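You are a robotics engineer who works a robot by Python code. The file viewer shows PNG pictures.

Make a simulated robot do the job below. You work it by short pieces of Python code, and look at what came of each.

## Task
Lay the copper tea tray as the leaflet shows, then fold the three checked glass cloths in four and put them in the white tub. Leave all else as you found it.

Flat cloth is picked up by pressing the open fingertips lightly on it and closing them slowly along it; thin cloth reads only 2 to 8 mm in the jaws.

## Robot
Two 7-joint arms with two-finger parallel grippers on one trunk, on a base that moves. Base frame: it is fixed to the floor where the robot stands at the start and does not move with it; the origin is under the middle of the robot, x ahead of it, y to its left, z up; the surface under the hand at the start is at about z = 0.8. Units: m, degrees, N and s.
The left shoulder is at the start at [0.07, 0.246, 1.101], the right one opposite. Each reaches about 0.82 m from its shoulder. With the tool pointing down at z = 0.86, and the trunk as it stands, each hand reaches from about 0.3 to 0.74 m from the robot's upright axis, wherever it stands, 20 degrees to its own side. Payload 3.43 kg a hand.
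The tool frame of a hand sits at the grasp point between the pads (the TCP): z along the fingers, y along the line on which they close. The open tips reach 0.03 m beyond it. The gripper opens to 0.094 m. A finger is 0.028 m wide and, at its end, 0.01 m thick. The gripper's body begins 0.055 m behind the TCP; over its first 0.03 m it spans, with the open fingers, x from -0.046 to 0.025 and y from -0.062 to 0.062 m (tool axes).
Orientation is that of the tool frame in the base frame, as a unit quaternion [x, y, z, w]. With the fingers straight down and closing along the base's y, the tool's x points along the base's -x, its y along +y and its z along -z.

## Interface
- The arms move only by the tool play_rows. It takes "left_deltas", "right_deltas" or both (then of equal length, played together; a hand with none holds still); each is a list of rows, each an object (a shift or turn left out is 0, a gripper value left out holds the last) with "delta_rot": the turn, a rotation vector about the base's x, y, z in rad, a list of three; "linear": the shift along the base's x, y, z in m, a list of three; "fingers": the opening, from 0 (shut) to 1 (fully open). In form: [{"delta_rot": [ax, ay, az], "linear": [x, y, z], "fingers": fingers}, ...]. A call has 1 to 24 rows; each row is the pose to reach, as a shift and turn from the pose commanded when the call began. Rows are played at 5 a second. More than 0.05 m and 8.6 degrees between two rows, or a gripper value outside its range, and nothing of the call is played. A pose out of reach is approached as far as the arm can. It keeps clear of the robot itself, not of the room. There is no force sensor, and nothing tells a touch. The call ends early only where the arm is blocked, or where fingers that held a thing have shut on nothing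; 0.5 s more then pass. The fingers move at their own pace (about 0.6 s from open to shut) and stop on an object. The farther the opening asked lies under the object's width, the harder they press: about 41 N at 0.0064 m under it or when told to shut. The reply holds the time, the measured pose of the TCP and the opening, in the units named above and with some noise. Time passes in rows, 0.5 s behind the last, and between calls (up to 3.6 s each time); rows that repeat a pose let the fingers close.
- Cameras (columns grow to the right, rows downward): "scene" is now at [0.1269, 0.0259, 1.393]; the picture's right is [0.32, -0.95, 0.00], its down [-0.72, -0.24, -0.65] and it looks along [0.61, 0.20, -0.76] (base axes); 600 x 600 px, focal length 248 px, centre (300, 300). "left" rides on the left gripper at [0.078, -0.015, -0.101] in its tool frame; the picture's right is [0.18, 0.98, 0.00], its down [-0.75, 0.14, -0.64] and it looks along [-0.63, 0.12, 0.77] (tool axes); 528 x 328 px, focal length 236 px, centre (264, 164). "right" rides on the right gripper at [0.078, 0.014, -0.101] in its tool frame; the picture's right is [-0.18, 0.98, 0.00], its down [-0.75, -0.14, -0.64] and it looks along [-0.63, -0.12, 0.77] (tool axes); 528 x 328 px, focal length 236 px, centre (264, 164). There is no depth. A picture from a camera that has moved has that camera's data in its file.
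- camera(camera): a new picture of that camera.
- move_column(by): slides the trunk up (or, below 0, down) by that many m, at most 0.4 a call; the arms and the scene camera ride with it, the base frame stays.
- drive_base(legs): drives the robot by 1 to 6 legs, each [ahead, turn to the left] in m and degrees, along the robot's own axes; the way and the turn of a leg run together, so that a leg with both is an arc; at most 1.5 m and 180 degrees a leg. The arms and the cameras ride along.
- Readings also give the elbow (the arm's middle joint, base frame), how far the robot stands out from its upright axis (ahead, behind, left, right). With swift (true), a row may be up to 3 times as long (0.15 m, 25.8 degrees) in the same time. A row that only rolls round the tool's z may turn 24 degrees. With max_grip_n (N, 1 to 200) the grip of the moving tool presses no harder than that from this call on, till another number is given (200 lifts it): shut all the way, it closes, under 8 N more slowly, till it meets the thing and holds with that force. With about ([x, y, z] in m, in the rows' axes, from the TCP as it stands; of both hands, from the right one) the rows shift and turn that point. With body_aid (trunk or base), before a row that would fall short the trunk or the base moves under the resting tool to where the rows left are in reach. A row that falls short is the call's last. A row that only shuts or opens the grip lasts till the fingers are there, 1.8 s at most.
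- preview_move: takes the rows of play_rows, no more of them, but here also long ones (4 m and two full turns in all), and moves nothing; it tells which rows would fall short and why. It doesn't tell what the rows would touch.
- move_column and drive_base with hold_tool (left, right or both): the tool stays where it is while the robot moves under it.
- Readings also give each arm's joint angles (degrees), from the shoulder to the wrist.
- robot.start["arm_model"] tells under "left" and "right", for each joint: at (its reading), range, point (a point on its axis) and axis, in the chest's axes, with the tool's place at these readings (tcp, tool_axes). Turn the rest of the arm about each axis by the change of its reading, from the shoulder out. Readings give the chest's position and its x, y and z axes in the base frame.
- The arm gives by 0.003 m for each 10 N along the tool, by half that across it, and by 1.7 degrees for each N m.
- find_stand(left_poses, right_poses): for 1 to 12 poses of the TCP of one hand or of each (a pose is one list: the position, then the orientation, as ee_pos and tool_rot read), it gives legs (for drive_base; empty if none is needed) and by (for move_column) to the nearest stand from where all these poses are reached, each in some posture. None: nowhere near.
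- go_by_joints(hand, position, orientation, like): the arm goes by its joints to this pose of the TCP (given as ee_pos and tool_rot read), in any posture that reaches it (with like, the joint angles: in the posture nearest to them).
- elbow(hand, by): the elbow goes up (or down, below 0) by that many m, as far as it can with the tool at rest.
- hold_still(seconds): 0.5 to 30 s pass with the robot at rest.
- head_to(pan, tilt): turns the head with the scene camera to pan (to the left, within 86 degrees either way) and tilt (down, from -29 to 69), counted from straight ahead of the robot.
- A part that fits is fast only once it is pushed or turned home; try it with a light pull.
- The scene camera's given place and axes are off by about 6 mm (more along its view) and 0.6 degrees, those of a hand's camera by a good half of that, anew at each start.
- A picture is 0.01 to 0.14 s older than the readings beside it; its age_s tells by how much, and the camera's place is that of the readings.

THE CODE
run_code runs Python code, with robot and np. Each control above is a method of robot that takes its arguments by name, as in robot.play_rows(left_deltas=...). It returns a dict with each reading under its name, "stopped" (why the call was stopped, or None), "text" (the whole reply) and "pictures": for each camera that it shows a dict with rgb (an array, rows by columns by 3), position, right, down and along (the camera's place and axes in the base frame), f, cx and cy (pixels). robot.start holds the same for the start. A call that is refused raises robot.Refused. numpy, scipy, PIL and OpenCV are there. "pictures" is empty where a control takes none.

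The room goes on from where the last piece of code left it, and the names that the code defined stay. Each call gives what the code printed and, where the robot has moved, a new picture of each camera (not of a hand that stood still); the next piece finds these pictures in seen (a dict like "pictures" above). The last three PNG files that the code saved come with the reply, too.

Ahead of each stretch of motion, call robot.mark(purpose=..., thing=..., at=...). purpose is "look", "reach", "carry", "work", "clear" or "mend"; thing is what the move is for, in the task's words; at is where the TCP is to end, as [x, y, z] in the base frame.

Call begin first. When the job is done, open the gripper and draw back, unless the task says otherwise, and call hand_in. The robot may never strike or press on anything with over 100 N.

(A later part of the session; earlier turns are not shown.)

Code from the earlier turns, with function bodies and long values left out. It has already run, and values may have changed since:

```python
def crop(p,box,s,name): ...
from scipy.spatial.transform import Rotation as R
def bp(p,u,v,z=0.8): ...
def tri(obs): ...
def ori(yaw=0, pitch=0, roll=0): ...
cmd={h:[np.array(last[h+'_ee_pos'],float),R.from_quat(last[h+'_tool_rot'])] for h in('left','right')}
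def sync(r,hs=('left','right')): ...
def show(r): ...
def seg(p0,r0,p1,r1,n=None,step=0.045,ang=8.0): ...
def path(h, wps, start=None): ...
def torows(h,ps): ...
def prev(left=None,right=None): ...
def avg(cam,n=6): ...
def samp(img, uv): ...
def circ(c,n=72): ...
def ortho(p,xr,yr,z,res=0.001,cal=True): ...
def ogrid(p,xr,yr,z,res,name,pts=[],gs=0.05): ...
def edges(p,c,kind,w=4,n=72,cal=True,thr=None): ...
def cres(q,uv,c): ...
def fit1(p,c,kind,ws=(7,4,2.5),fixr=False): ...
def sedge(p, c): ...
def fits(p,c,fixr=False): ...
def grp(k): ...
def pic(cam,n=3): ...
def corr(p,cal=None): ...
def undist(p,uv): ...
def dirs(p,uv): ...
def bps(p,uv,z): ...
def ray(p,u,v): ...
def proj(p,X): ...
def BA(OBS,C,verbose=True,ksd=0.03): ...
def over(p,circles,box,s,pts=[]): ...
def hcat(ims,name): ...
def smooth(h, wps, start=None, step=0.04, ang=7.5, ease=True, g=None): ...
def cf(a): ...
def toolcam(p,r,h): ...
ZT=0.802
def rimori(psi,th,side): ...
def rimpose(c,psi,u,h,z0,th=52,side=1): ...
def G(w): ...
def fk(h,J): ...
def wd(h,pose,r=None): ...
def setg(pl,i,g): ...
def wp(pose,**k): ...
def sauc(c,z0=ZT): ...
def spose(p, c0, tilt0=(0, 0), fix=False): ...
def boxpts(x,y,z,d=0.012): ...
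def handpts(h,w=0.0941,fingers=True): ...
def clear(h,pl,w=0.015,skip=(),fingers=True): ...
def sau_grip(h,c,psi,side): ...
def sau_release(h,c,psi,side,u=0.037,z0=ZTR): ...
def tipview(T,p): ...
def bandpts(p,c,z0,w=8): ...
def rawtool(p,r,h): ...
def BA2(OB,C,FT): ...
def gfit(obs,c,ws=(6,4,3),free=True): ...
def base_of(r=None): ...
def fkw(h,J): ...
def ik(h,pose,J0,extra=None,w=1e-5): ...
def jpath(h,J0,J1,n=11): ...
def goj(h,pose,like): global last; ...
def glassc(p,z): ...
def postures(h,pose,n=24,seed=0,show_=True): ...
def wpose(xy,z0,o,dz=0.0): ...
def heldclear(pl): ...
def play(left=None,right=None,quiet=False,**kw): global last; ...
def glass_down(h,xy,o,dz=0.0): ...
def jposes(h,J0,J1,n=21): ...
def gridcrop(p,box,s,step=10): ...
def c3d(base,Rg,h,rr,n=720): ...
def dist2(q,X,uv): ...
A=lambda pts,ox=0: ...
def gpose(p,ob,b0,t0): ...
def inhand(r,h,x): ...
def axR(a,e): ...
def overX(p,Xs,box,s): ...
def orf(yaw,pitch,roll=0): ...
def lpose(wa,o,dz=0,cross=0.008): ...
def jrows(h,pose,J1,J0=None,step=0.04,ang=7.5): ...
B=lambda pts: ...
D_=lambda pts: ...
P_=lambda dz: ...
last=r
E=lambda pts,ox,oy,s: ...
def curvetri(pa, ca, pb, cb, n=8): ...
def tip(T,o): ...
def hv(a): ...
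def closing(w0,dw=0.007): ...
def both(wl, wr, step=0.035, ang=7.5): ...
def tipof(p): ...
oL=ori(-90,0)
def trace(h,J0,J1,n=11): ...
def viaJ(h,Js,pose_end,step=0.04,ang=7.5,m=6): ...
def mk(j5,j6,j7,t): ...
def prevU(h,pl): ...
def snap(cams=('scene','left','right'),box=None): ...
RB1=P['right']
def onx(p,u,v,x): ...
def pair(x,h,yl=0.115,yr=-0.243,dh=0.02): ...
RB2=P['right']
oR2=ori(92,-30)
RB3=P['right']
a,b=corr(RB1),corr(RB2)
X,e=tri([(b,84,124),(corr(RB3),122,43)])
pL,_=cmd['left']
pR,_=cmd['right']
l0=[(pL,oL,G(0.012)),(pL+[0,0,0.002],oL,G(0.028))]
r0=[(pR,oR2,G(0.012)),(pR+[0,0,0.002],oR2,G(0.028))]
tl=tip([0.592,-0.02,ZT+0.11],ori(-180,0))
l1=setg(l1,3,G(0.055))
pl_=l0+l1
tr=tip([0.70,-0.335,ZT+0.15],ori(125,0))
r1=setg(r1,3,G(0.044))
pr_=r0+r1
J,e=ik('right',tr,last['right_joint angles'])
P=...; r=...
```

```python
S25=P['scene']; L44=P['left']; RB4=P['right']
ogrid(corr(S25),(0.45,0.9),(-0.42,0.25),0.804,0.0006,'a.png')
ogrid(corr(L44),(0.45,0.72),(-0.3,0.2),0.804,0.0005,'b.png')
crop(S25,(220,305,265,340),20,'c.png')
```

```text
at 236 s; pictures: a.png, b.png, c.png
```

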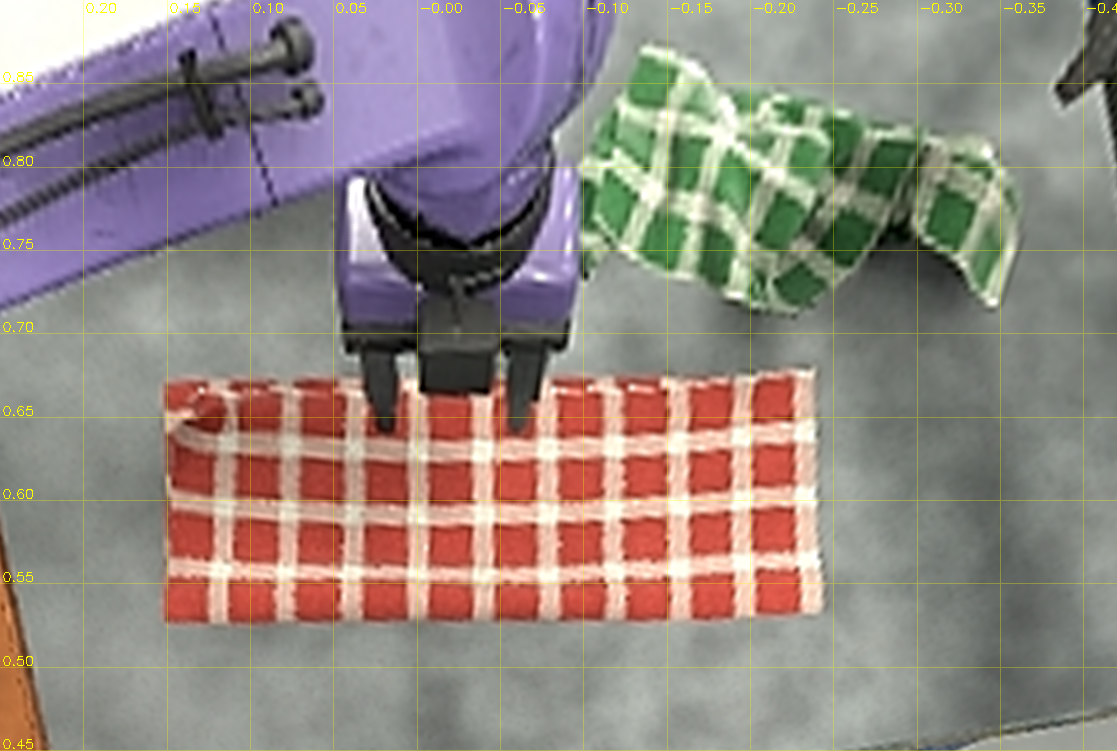

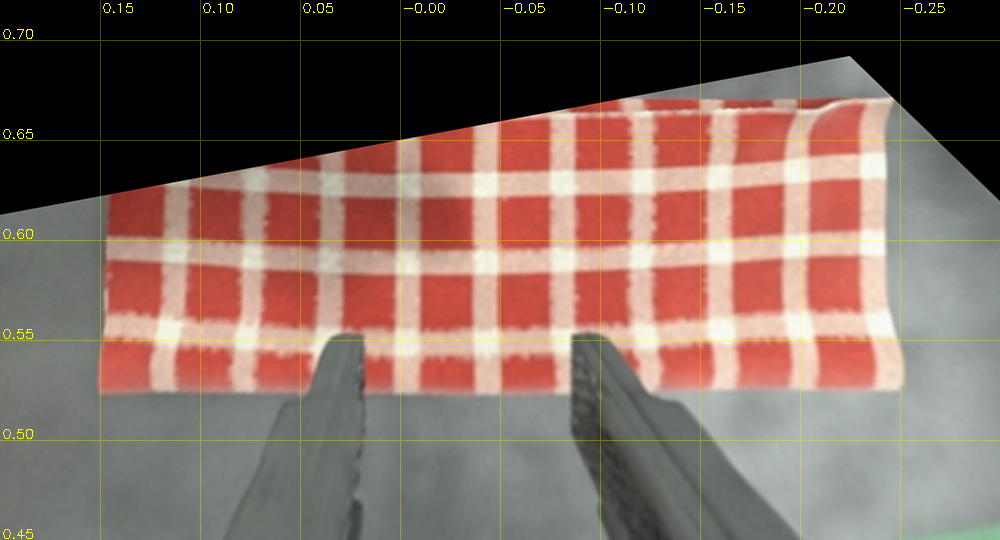

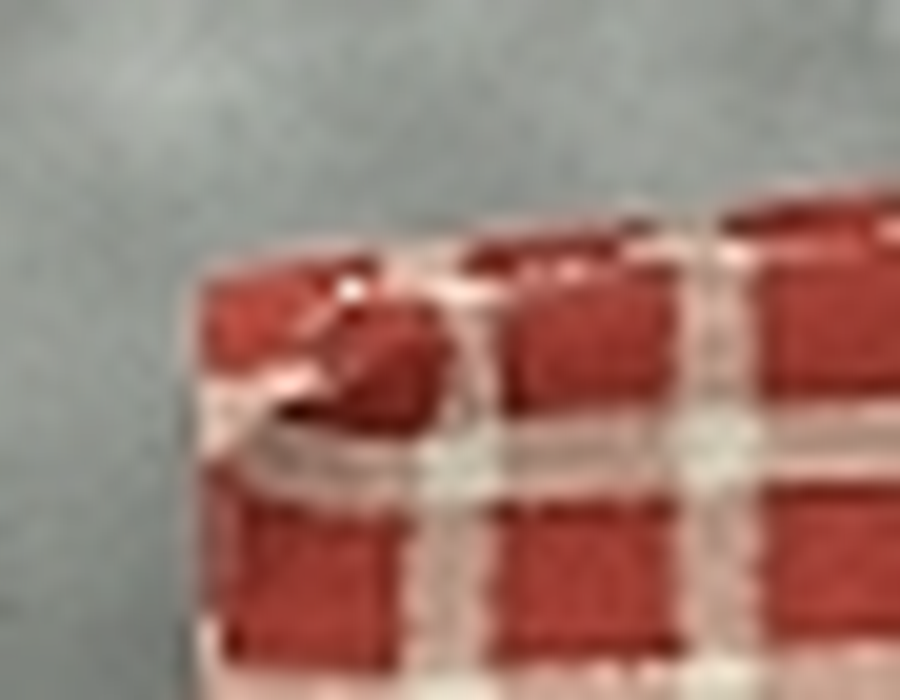

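```python
o180=ori(-180,0)
c=np.array([0.596,-0.046])
t1=tip([c[0],c[1],ZT+0.03],o180); t2=tip([c[0],c[1],ZT+0.0008],o180)
pl_=smooth('left',[t1,t2],step=0.03)
pl_+=path('left',closing(0.055),start=t2)
print(len(pl_),[None if g is None else round(g*0.0941,3) for q,o,g in pl_])
r=prev(left=pl_)
if 'every row' in r['text']:
    robot.mark(purpose='reach',thing='red checked glass cloth',at=[float(x) for x in t2[0]])
    r=play(left=pl_)
    P=snap(box=(200,270,400,390))
```

```text
13 [None, None, None, None, None, np.float64(0.048), np.float64(0.041), np.float64(0.034), np.float64(0.027), np.float64(0.02), np.float64(0.013), 0.0, None]
every row is in reach
t 245.2 stopped None
  left [0.5958, -0.0467, 0.8328] err [-0.0002 -0.0007 -0.    ] 0.4deg w 0.0017 J [53.6, 8.9, 102.6, 85.3, -89.4, -112.9, -71.3] el [0.467, 0.263, 1.028]
  right [0.7001, -0.3349, 0.9816] err [ 0.0001  0.0001 -0.0004] 0.1deg w 0.0437 J [127.9, 46.5, 32.7, 91.6, 95.8, 75.7, 59.8] el [0.412, -0.445, 1.305]
at 245 s; pictures: scene, left, s.png, l.png, r.png
```

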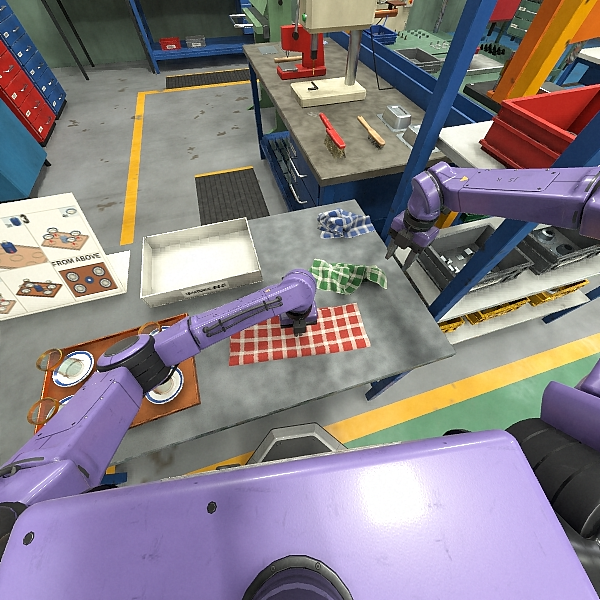

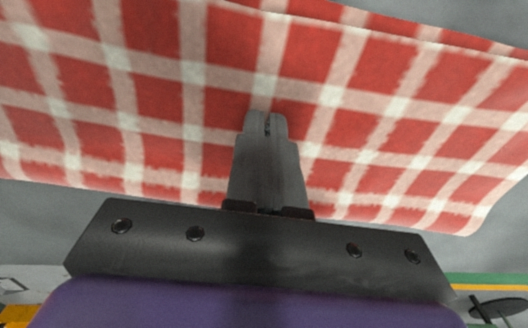

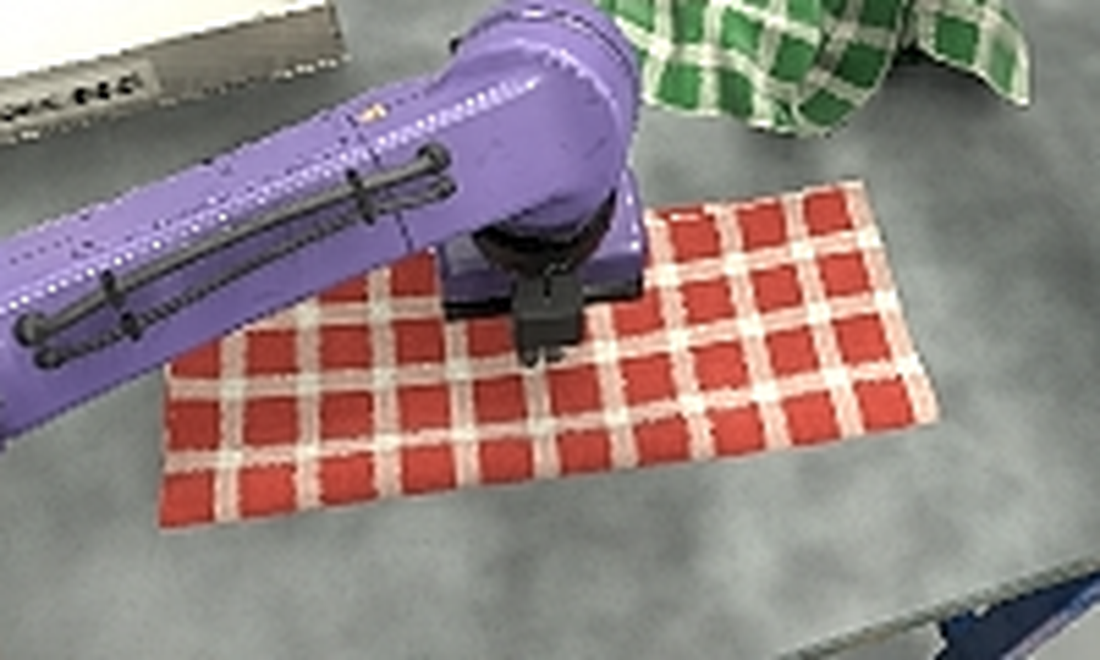

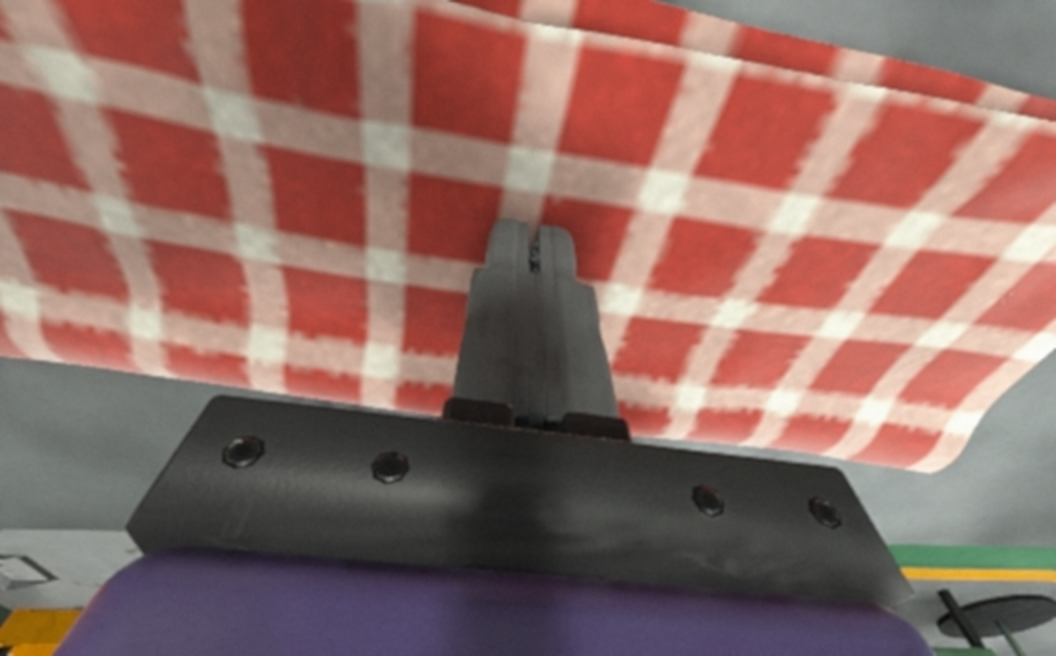

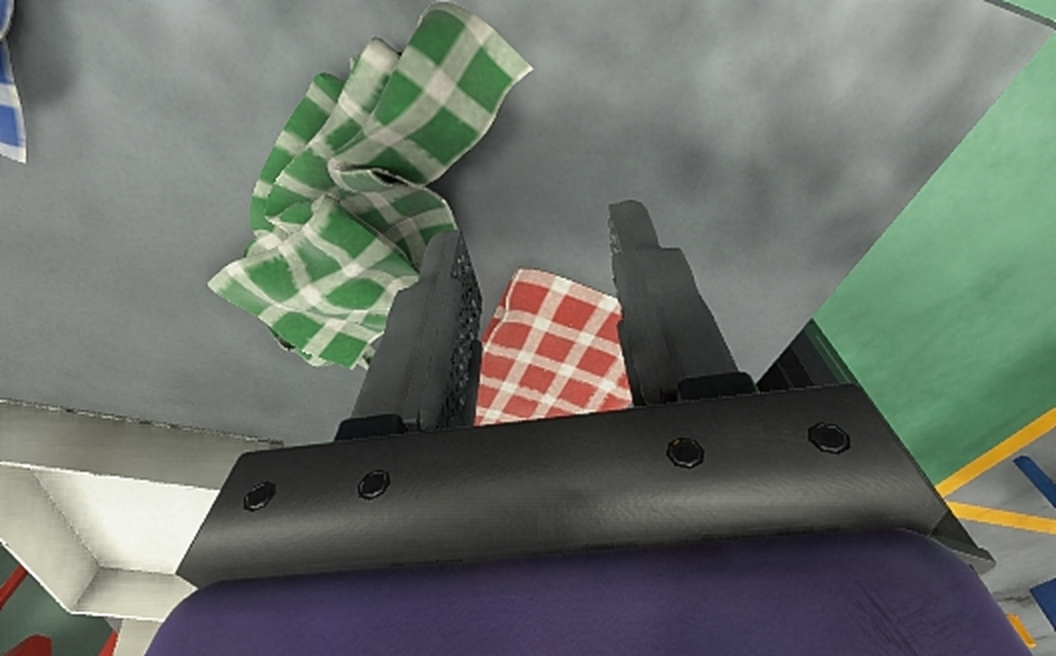

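```python
up=tip([c[0],c[1],ZT+0.005],o180); t2=tip([c[0],c[1],ZT-0.0013],o180)
pl_=[(up[0],o180,G(0.03)),(up[0],o180,G(0.055)),(t2[0]+[0,0,0.002],o180,None),(t2[0],o180,None)]
pl_+=path('left',closing(0.055),start=t2)
robot.mark(purpose='mend',thing='red checked glass cloth',at=[float(x) for x in t2[0]])
r=play(left=pl_)
P=snap(cams=('scene','left'),box=(200,270,400,390))
```

```text
t 249.7 stopped None
  left [0.5962, -0.047, 0.8324] err [ 0.0002 -0.001   0.0017] 0.3deg w 0.009 J [54.0, 8.9, 102.2, 85.0, -89.0, -112.2, -71.6] el [0.468, 0.263, 1.029]
  right [0.6998, -0.3348, 0.9817] err [-0.0002  0.0002 -0.0003] 0.1deg w 0.0437 J [127.9, 46.5, 32.7, 91.6, 95.8, 75.7, 59.8] el [0.412, -0.445, 1.305]
at 250 s; pictures: scene, left, s.png, l.png
```

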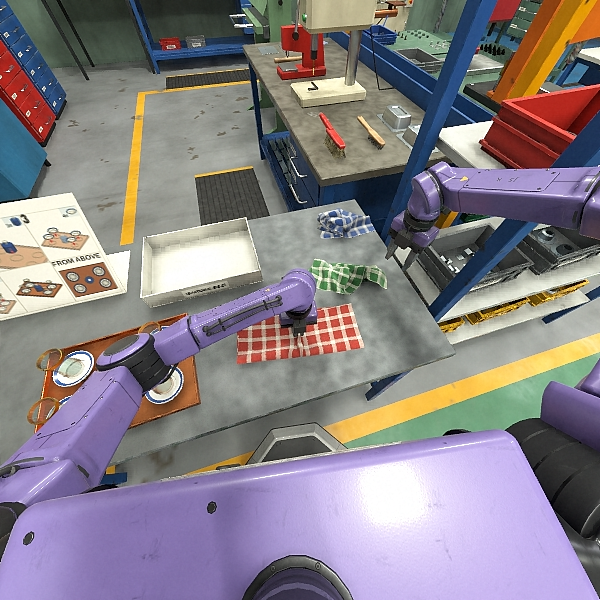

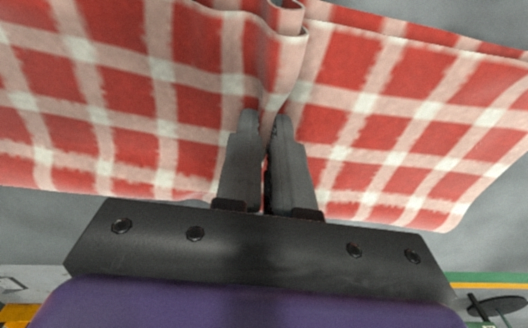

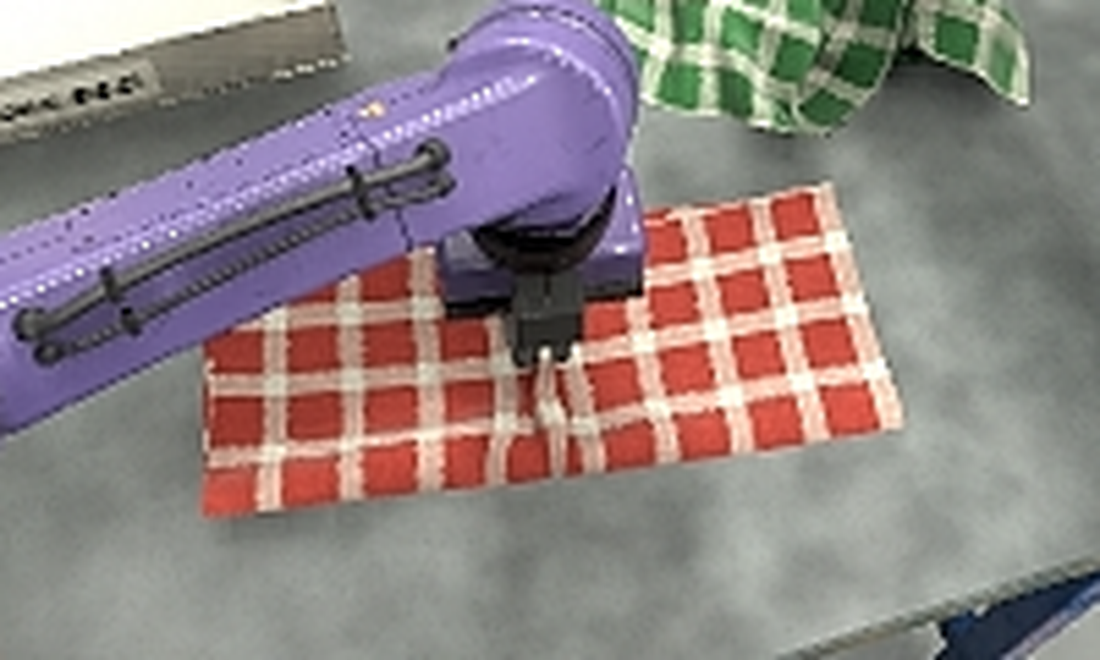

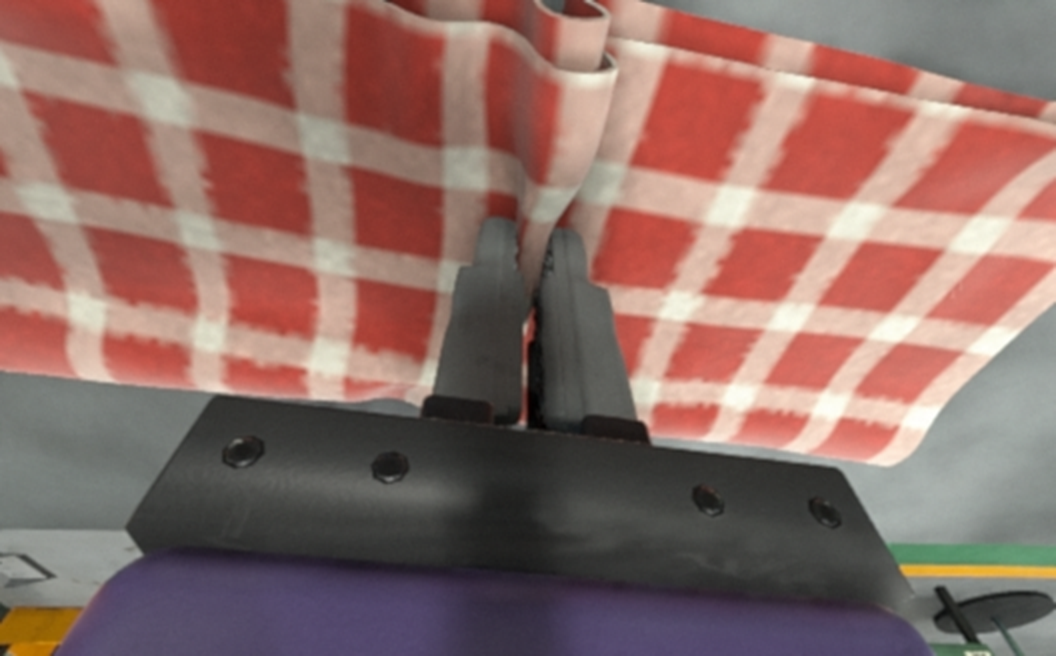

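```python
S26=P['scene']
hcat([gridcrop(S26,(130,205,275,320),7)],'a.png')
print(robot.hold_still.__doc__ if False else '', last['left_gripper_width'])
```

```text
0.009
at 250 s; pictures: a.png
```

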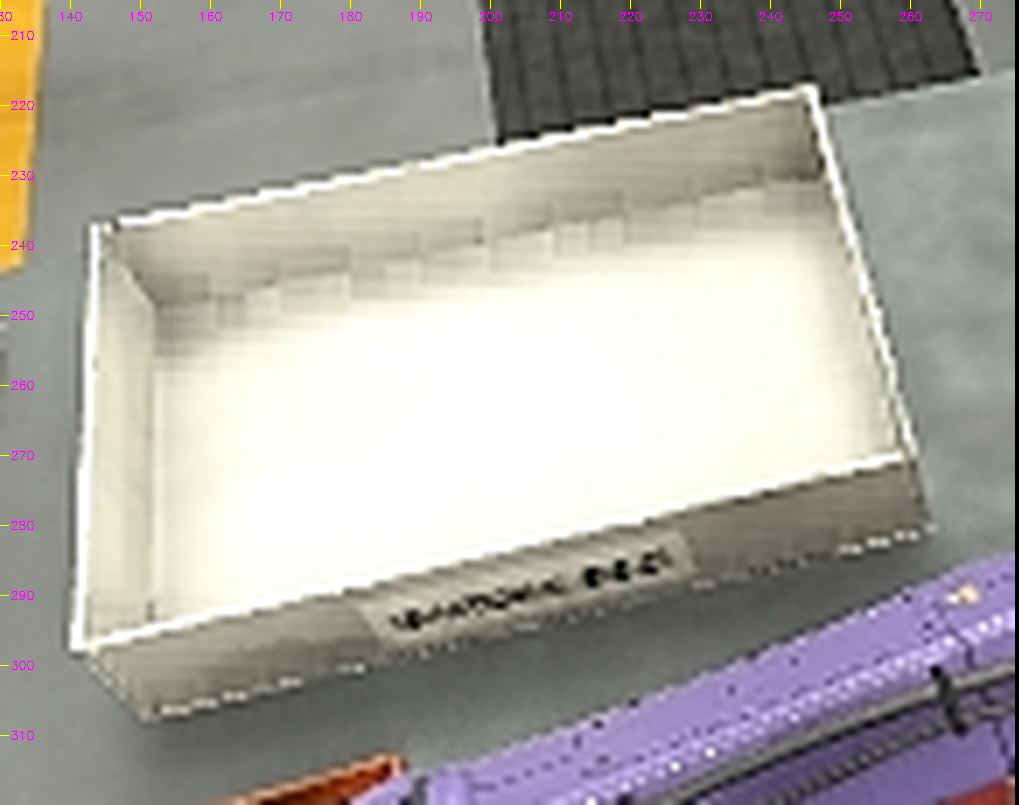

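```python
s_=corr(S26)
for n,uv,z in [('nl bot',(150.5,308),ZT),('nr bot',(263.5,280.5),ZT),('fl in',(152,249),ZT+0.004),('fr in',(247,230.5),ZT+0.004)]: print(n,bp(s_,*uv,z).round(3))
for z in (0.86,0.87,0.875):
    print(z,[bp(s_,*uv,z).round(3)[:2] for uv in[(140.5,298),(260,270),(246.3,217.3),(143.3,237.3)]])
```

```text
nl bot [0.738 0.4   0.802]
nr bot [0.798 0.045 0.802]
fl in [0.991 0.438 0.806]
fr in [1.042 0.094 0.806]
0.86 [array([0.738, 0.399]), array([0.796, 0.048]), array([1.051, 0.087]), array([0.994, 0.441])]
0.87 [array([0.73 , 0.393]), array([0.788, 0.047]), array([1.038, 0.085]), array([0.983, 0.434])]
0.875 [array([0.727, 0.389]), array([0.784, 0.047]), array([1.032, 0.084]), array([0.977, 0.43 ])]
at 250 s; pictures: none, as the robot has not moved
```

```python
TC=np.array([0.895,0.243]); TD=hv(9.3)[:2]; TU=np.array([-TD[1],TD[0]])
def tubpose(s,d,h,pitch,roll=0):
    xy=TC+s*TU+d*TD
    o=ori(-180+9.3,-pitch)
    o=R.from_rotvec(np.radians(-roll)*np.r_[TD,0])*o
    return tip([xy[0],xy[1],ZT+h],o)
t=tubpose(0.05,-0.025,0.02,18,20); print(t[0].round(3),t[1].apply([0,0,1]).round(2),t[1].apply([1,0,0]).round(2))
ent=tubpose(-0.225,-0.04,0.275,22)
W=[tip([c[0],c[1]+0.002,ZT+0.10],o180),tip([c[0]+0.01,c[1]+0.002,ZT+0.20],o180),tip([0.68,-0.03,ZT+0.265],ori(-177,-6)),ent]
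pl_=smooth('left',W,step=0.03)
D=[tubpose(-0.135,-0.028,0.185,24),tubpose(-0.09,-0.025,0.162,23,3),tubpose(0.0,-0.025,0.072,20,12),t]
pl2=smooth('left',D,start=ent,step=0.022)
r=prev(left=pl_+pl2); print(len(pl_),len(pl2))
J=last['left_joint angles']
for w in W+D:
    J,e=ik('left',w,J); print(J.round(0),round(e,4),fkw('left',J)[2][3].round(3),round(wd('left',w),3))
```

```text
[0.852 0.296 0.849] [ 0.36 -0.27 -0.89] [0.92 0.26 0.29]
left hand would fall short: row 12 (row 12: joint 3 at its end (1 is at the shoulder); short by 0.014 m and 1.0 degrees; another posture of the arm reaches the last pose; with body_aid the robot looks for a place from which the rows are in reach)
18 19
[  66.   11.  103.   93.  -71. -122.  -61.] 0.0 [0.497 0.274 1.084] 0.474
[  80.   11.  104.   92.  -53. -129.  -55.] 0.0 [0.516 0.272 1.154] 0.477
[  88.    8.  108.   80.  -53. -133.  -60.] 0.0 [0.52  0.261 1.192] 0.518
[  98.  -17.   92.   11.  -73.  -94. -114.] 0.0073 [0.495 0.134 1.234] 0.637
[  90.  -13.   90.    4.  -76.  -87. -126.] 0.0247 [0.504 0.151 1.194] 0.593
[  88.   -8.   93.    4.  -74.  -86. -132.] 0.0353 [0.512 0.177 1.186] 0.579
[  79.    5.  101.    4.  -69.  -78. -151.] 0.0405 [0.516 0.241 1.144] 0.573
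[  72.   12.  110.    4.  -64.  -73. -166.] 0.0271 [0.507 0.281 1.117] 0.591
at 250 s; pictures: scene
```

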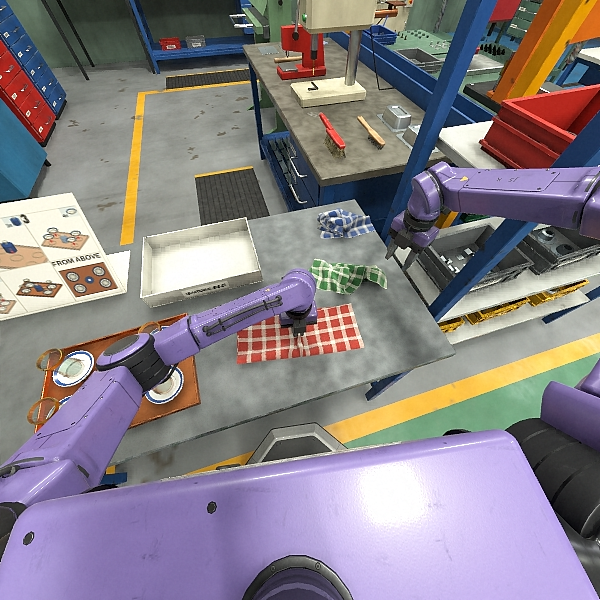

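```python
ent=tubpose(-0.19,-0.085,0.27,24)
W=[tip([c[0],c[1]+0.002,ZT+0.10],o180),tip([c[0]+0.01,c[1]+0.002,ZT+0.20],o180),tip([0.68,-0.02,ZT+0.26],ori(-177,-7)),ent]
pl_=smooth('left',W,step=0.03)
D=[tubpose(-0.135,-0.035,0.19,26),tubpose(-0.09,-0.03,0.162,25,3),tubpose(0.0,-0.03,0.072,22,12),tubpose(0.05,-0.03,0.02,20,20)]
pl2=smooth('left',D,start=ent,step=0.022)
r=prev(left=pl_+pl2); print(len(pl_),len(pl2))
J=last['left_joint angles']
for w in W+D:
    J,e=ik('left',w,J,lambda J,pts:[1e-4*(J[2]-100)]); print(J.round(0),round(e,4),fkw('left',J)[2][3].round(3),round(wd('left',w),3))
```

```text
every row is in reach
17 18
[  69.   12.  100.   93.  -70. -119.  -62.] 0.0 [0.501 0.277 1.096] 0.474
[  84.   12.  100.   92.  -53. -123.  -58.] 0.0 [0.518 0.276 1.172] 0.477
[  93.   12.  100.   83.  -53. -123.  -65.] 0.0 [0.517 0.279 1.216] 0.509
[  93.    9.  100.   59.  -80. -106.  -89.] 0.0 [0.519 0.26  1.215] 0.574
[  84.   14.  100.   56.  -92.  -93. -100.] 0.0 [0.516 0.286 1.172] 0.58
[  81.   22.  100.   61.  -92.  -87. -104.] 0.0 [0.506 0.329 1.157] 0.568
[  72.   36.  100.   64.  -89.  -68. -121.] 0.0 [0.47  0.393 1.122] 0.562
[  67.   39.  100.   56.  -76.  -58. -141.] 0.0 [0.453 0.407 1.104] 0.58
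at 250 s; pictures: scene
```

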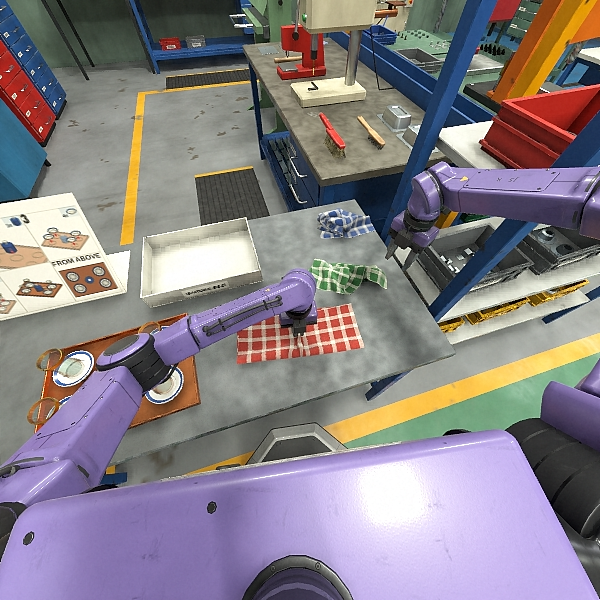

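```python
W=[tip([c[0],c[1]+0.002,ZT+0.10],o180),tip([c[0]+0.01,c[1]+0.002,ZT+0.20],o180),tip([0.66,-0.025,ZT+0.25],ori(-178,-4))]
pl_=smooth('left',W,step=0.028)
robot.mark(purpose='work',thing='red checked glass cloth',at=[float(x) for x in W[-1][0]])
r=play(left=pl_)
```

```text
t 252.5 stopped None
  left [0.6576, -0.0259, 1.0818] err [-0.0003 -0.0008 -0.0001] 0.1deg w 0.0087 J [84.1, 10.0, 109.4, 84.5, -51.1, -135.5, -56.2] el [0.519, 0.269, 1.175]
  right [0.7001, -0.335, 0.9816] err [ 0.0001  0.     -0.0004] 0.1deg w 0.0437 J [128.0, 46.5, 32.7, 91.6, 95.8, 75.8, 59.8] el [0.412, -0.445, 1.305]
at 253 s; pictures: scene, left
```

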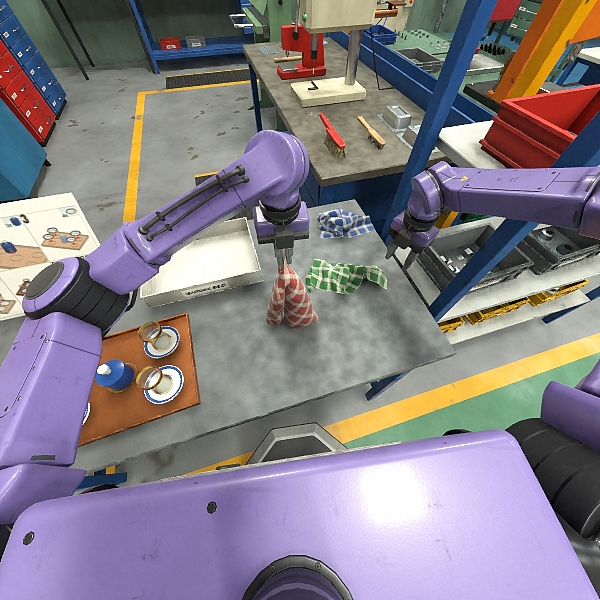

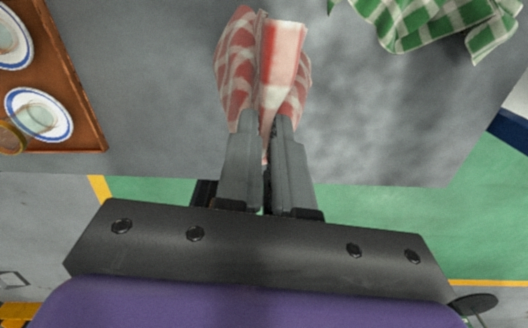

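```python
P=snap(box=(200,200,380,380))
```

```text
at 254 s; pictures: s.png, l.png, r.png
```

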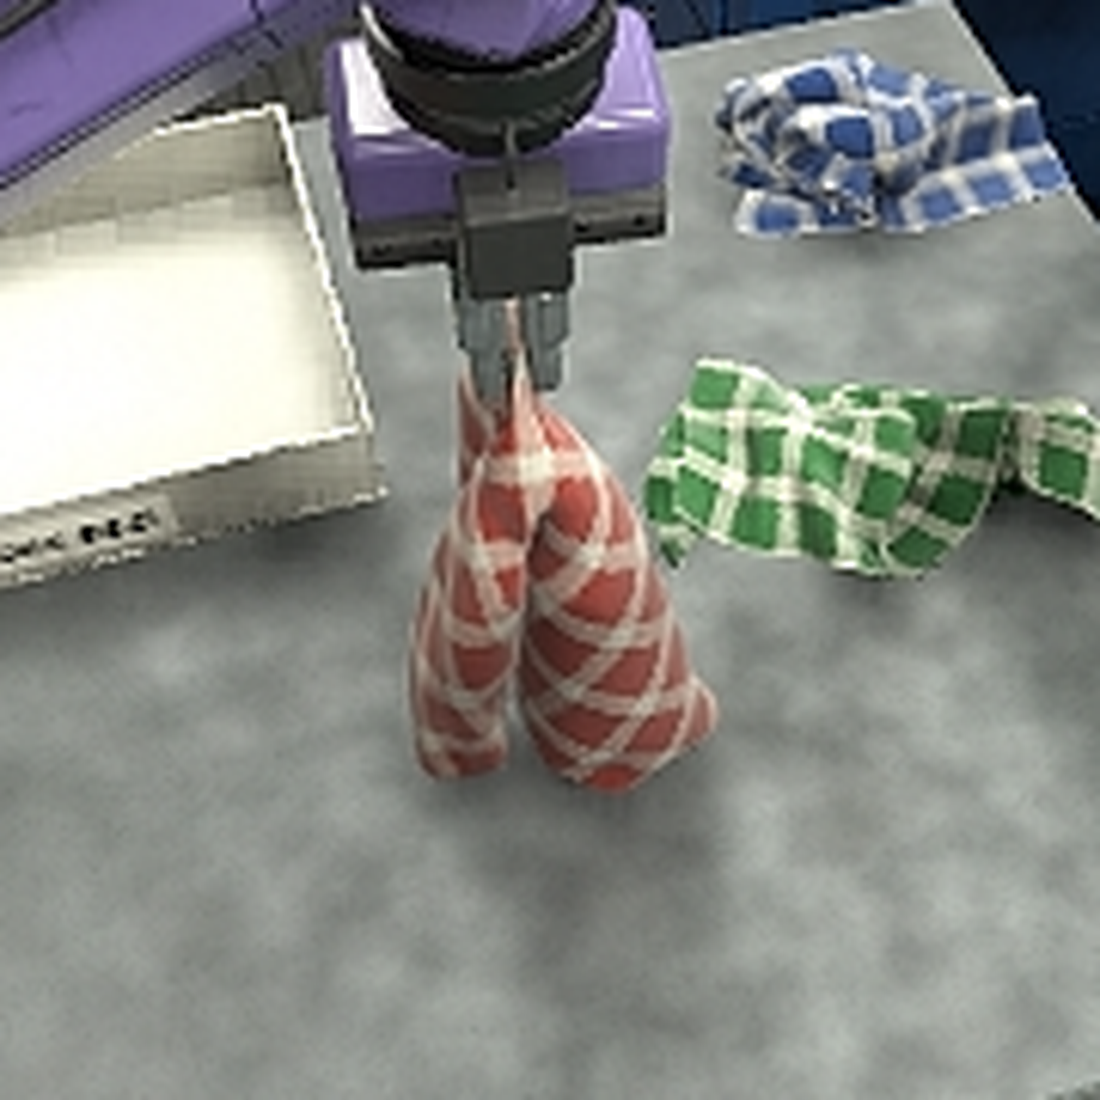

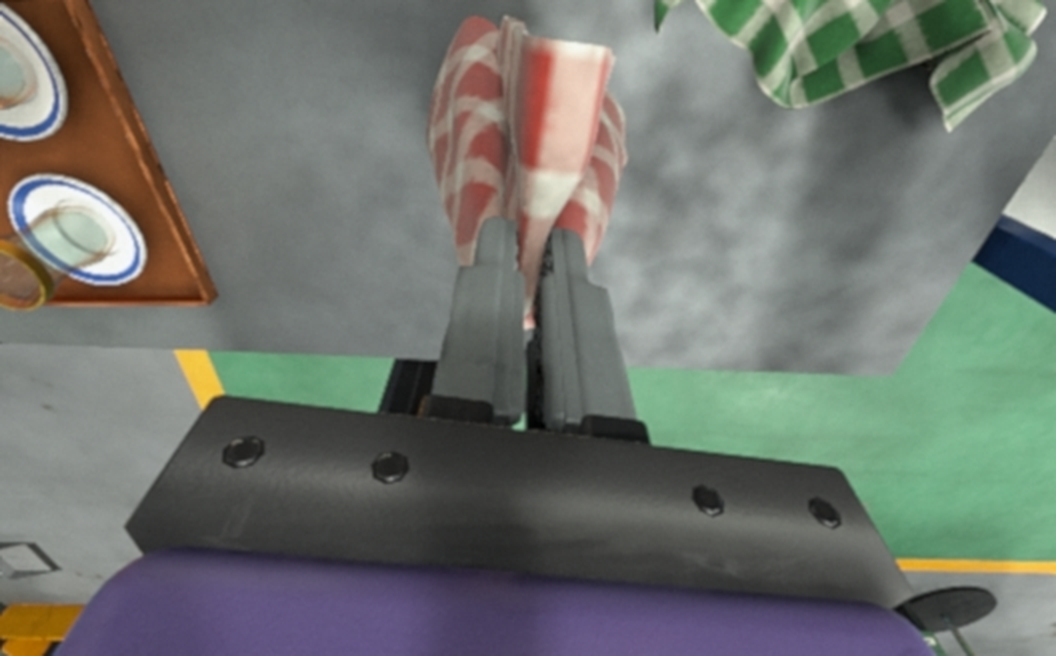

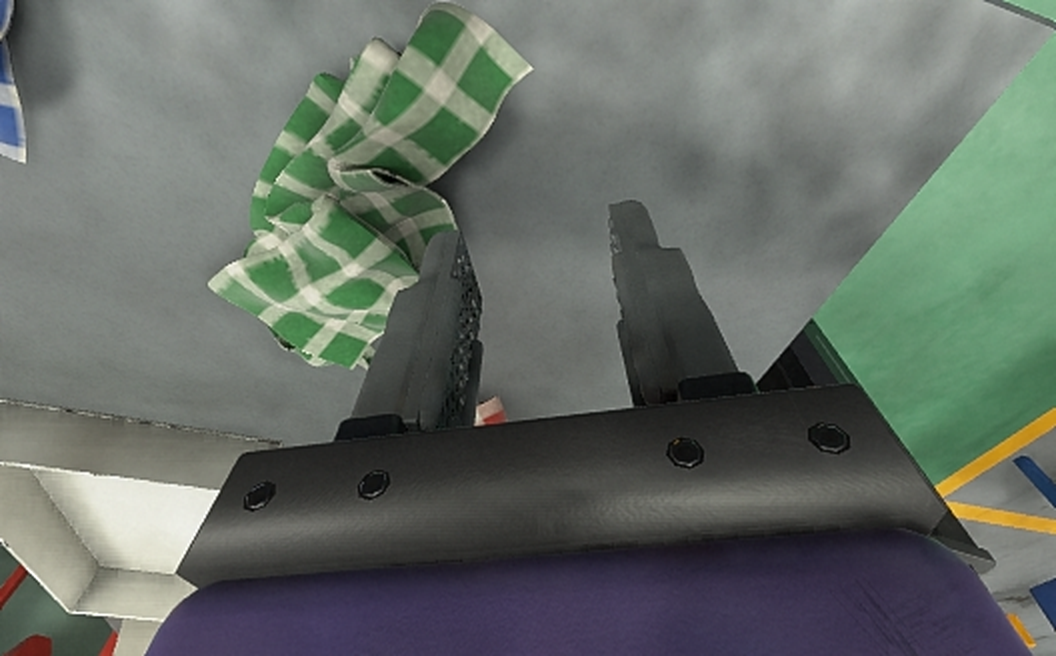

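```python
S27=P['scene']; s_=corr(S27); LT=cmd['left'][0]+0.03*cmd['left'][1].apply([0,0,1]); print(LT)
for x in (0.59,0.60,0.61,0.62,0.63): 
    X=onx(s_,287.6,283.5,x); print(X.round(3),np.linalg.norm(X-(LT+[0,0,0.02])).round(3))
print({k:v for k,v in last.items() if k not in('pictures','text')})
oLa=ori(-150,12); tl=tip([0.665,-0.035,ZT+0.25],oLa)
oRa=ori(30,42); Cp=np.array([0.665,-0.035,ZT+0.25])-0.045*hv(30)+[0,0,-0.025]
pre=tip(Cp-0.075*oRa.apply([0,0,1]),oRa); print(pre[0])
pr_=smooth('right',[tip([0.62,-0.24,ZT+0.24],ori(78,18)),pre]); pl_=smooth('left',[tl])
r=prev(left=pl_,right=pr_)
J=last['right_joint angles']
for q,o,g in pr_[::3]+[pr_[-1]]:
    J,e=ik('right',(q,o),J); print(J.round(0),round(e,4),fkw('right',J)[2][3].round(3))
```

```text
[ 0.66  -0.025  1.052]
[ 0.59  -0.026  1.056] 0.072
[ 0.6   -0.026  1.043] 0.067
[ 0.61  -0.027  1.029] 0.066
[ 0.62  -0.027  1.015] 0.07
[ 0.63  -0.028  1.001] 0.077
{'stopped': None, 'time_s': 252.5, 'left_ee_pos': [0.6576, -0.0259, 1.0818], 'left_tool_rot': [0.999, 0.017, 0.034, -0.001], 'left_gripper_width': 0.0087, 'left_joint angles': [84.1, 10.0, 109.4, 84.5, -51.1, -135.5, -56.2], 'left_elbow': [0.519, 0.269, 1.175], 'right_ee_pos': [0.7001, -0.335, 0.9816], 'right_tool_rot': [0.887, -0.462, 0.001, 0.0], 'right_gripper_width': 0.0437, 'right_joint angles': [128.0, 46.5, 32.7, 91.6, 95.8, 75.8, 59.8], 'right_elbow': [0.412, -0.445, 1.305], "left joints allow a turn about the tool's z of": [130.0, -290.0], 'trunk travel left (down, up)': [-0.775, 0.065], 'robot x, y, heading': [0.1575, 0.0002, 0.1], 'stands out': [0.59, 0.27, 0.34, 0.52], 'chest position': [0.1598, -0.0002, 1.1945], 'chest axes': [[1.0, 0.0011, -0.0002], [-0.0011, 1.0, 0.0002], [0.0002, -0.0002, 1.0]], 'head pan, tilt': [-8.0, 58.0]}
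[ 0.5652 -0.0926  1.105 ]
right hand would fall short: row 14, 15 (row 14: joint 3, 7 at its end (1 is at the shoulder); short by 0.022 m and 8.0 degrees; the last pose is in reach with the trunk moved by -0.05 m; with body_aid the robot looks for a place from which the rows are in reach)
[130.  48.  33.  94.  97.  77.  64.] 0.0 [ 0.405 -0.45   1.308]
[138.  54.  34. 104. 100.  78.  88.] 0.0 [ 0.371 -0.472  1.313]
[146.  61.  35. 115. 101.  76. 115.] 0.0 [ 0.336 -0.493  1.308]
[149.  65.  38. 130.  94.  62. 155.] 0.0 [ 0.32  -0.502  1.3  ]
[168.  27.  18. 136. 145.  14. 170.] 0.0306 [ 0.312 -0.368  1.446]
[168.  21.  20. 139. 162.   1. 170.] 0.0478 [ 0.314 -0.343  1.456]
at 254 s; pictures: scene
```

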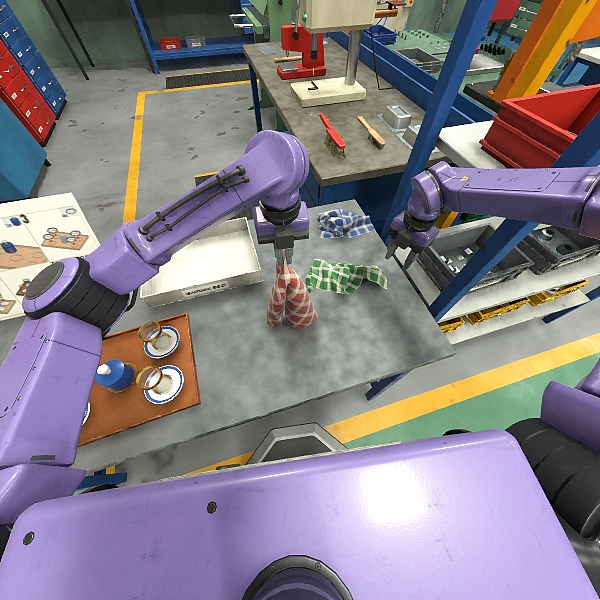

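```python
oLa=ori(-90,8); LT=np.array([0.66,-0.01,ZT+0.25]); tl=tip(LT,oLa)
oRa=ori(90,35); Cp=LT+[0,-0.055,-0.015]
pre=tip(Cp-0.07*oRa.apply([0,0,1])+[0,-0.02,0],oRa); print(pre[0])
pl_,pr_=both([tip([0.66,-0.018,ZT+0.25],ori(-134,2)),tl],[tip([0.68,-0.24,ZT+0.25],ori(107,16)),pre],ang=7)
r=prev(left=pl_,right=pr_)
for h,pp in(('left',pl_),('right',pr_)):
    J=last[h+'_joint angles']
    for q,o,g in pp[::4]+[pp[-1]]:
        J,e=ik(h,(q,o),J); print(h,J.round(0),round(e,4),fkw(h,J)[2][3].round(3))
if 'every row' in r['text']:
    robot.mark(purpose='mend',thing='red checked glass cloth',at=[float(x) for x in pre[0]])
    r=play(left=pl_,right=pr_)
```

```text
[ 0.66   -0.1424  1.1189]
every row is in reach
left [  85.   10.  109.   84.  -50. -134.  -52.] 0.0 [0.519 0.271 1.178]
left [  89.   12.  104.   82.  -46. -129.  -31.] 0.0 [0.519 0.278 1.197]
left [  92.   15.  100.   83.  -45. -121.   -9.] 0.0 [0.516 0.293 1.208]
left [  93.   19.   98.   87.  -47. -112.   13.] 0.0 [0.511 0.315 1.216]
left [  94.   20.   98.   88.  -48. -112.   15.] 0.0 [0.511 0.317 1.217]
right [129.  46.  34.  92.  97.  78.  61.] 0.0 [ 0.411 -0.445  1.308]
right [133.  46.  39.  92. 106.  85.  68.] 0.0 [ 0.404 -0.442  1.322]
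right [134.  47.  44.  95. 115.  83.  82.] 0.0 [ 0.398 -0.445  1.325]
right [133.  49.  50. 102. 125.  71. 100.] 0.0 [ 0.395 -0.451  1.32 ]
right [132.  50.  50. 103. 126.  69. 102.] 0.0 [ 0.394 -0.452  1.319]
t 257.6 stopped None
  left [0.6601, -0.0062, 1.0825] err [ 0.0001 -0.0004  0.0008] 0.2deg w 0.0028 J [93.9, 19.7, 97.3, 87.5, -47.3, -111.3, 14.6] el [0.511, 0.317, 1.218]
  right [0.6598, -0.1423, 1.1187] err [-0.0002  0.0001 -0.0002] 0.3deg w 0.0437 J [132.2, 49.6, 50.6, 102.7, 125.3, 69.5, 101.6] el [0.395, -0.452, 1.319]
at 258 s; pictures: scene, right, left
```

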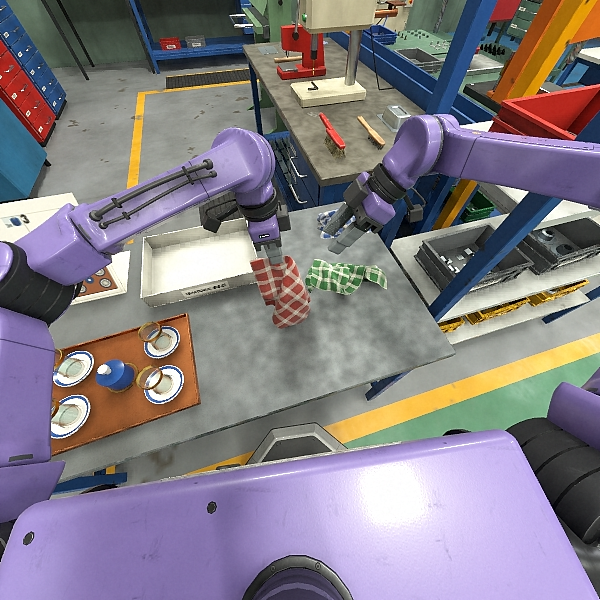

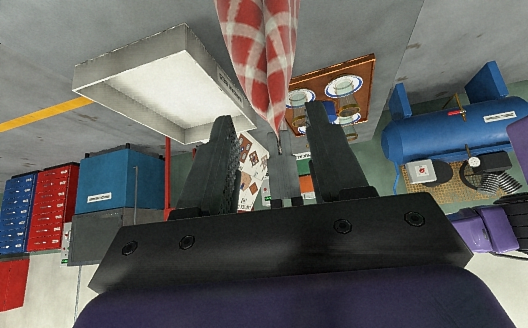

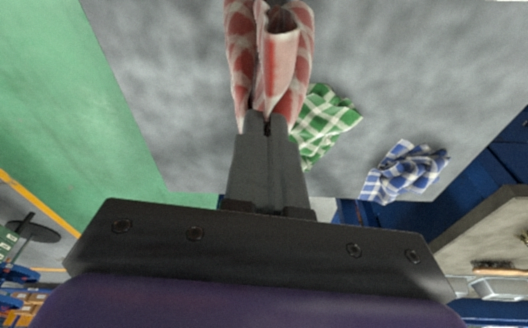

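```python
P=snap(box=(220,200,380,350))
```

```text
at 259 s; pictures: s.png, l.png, r.png
```

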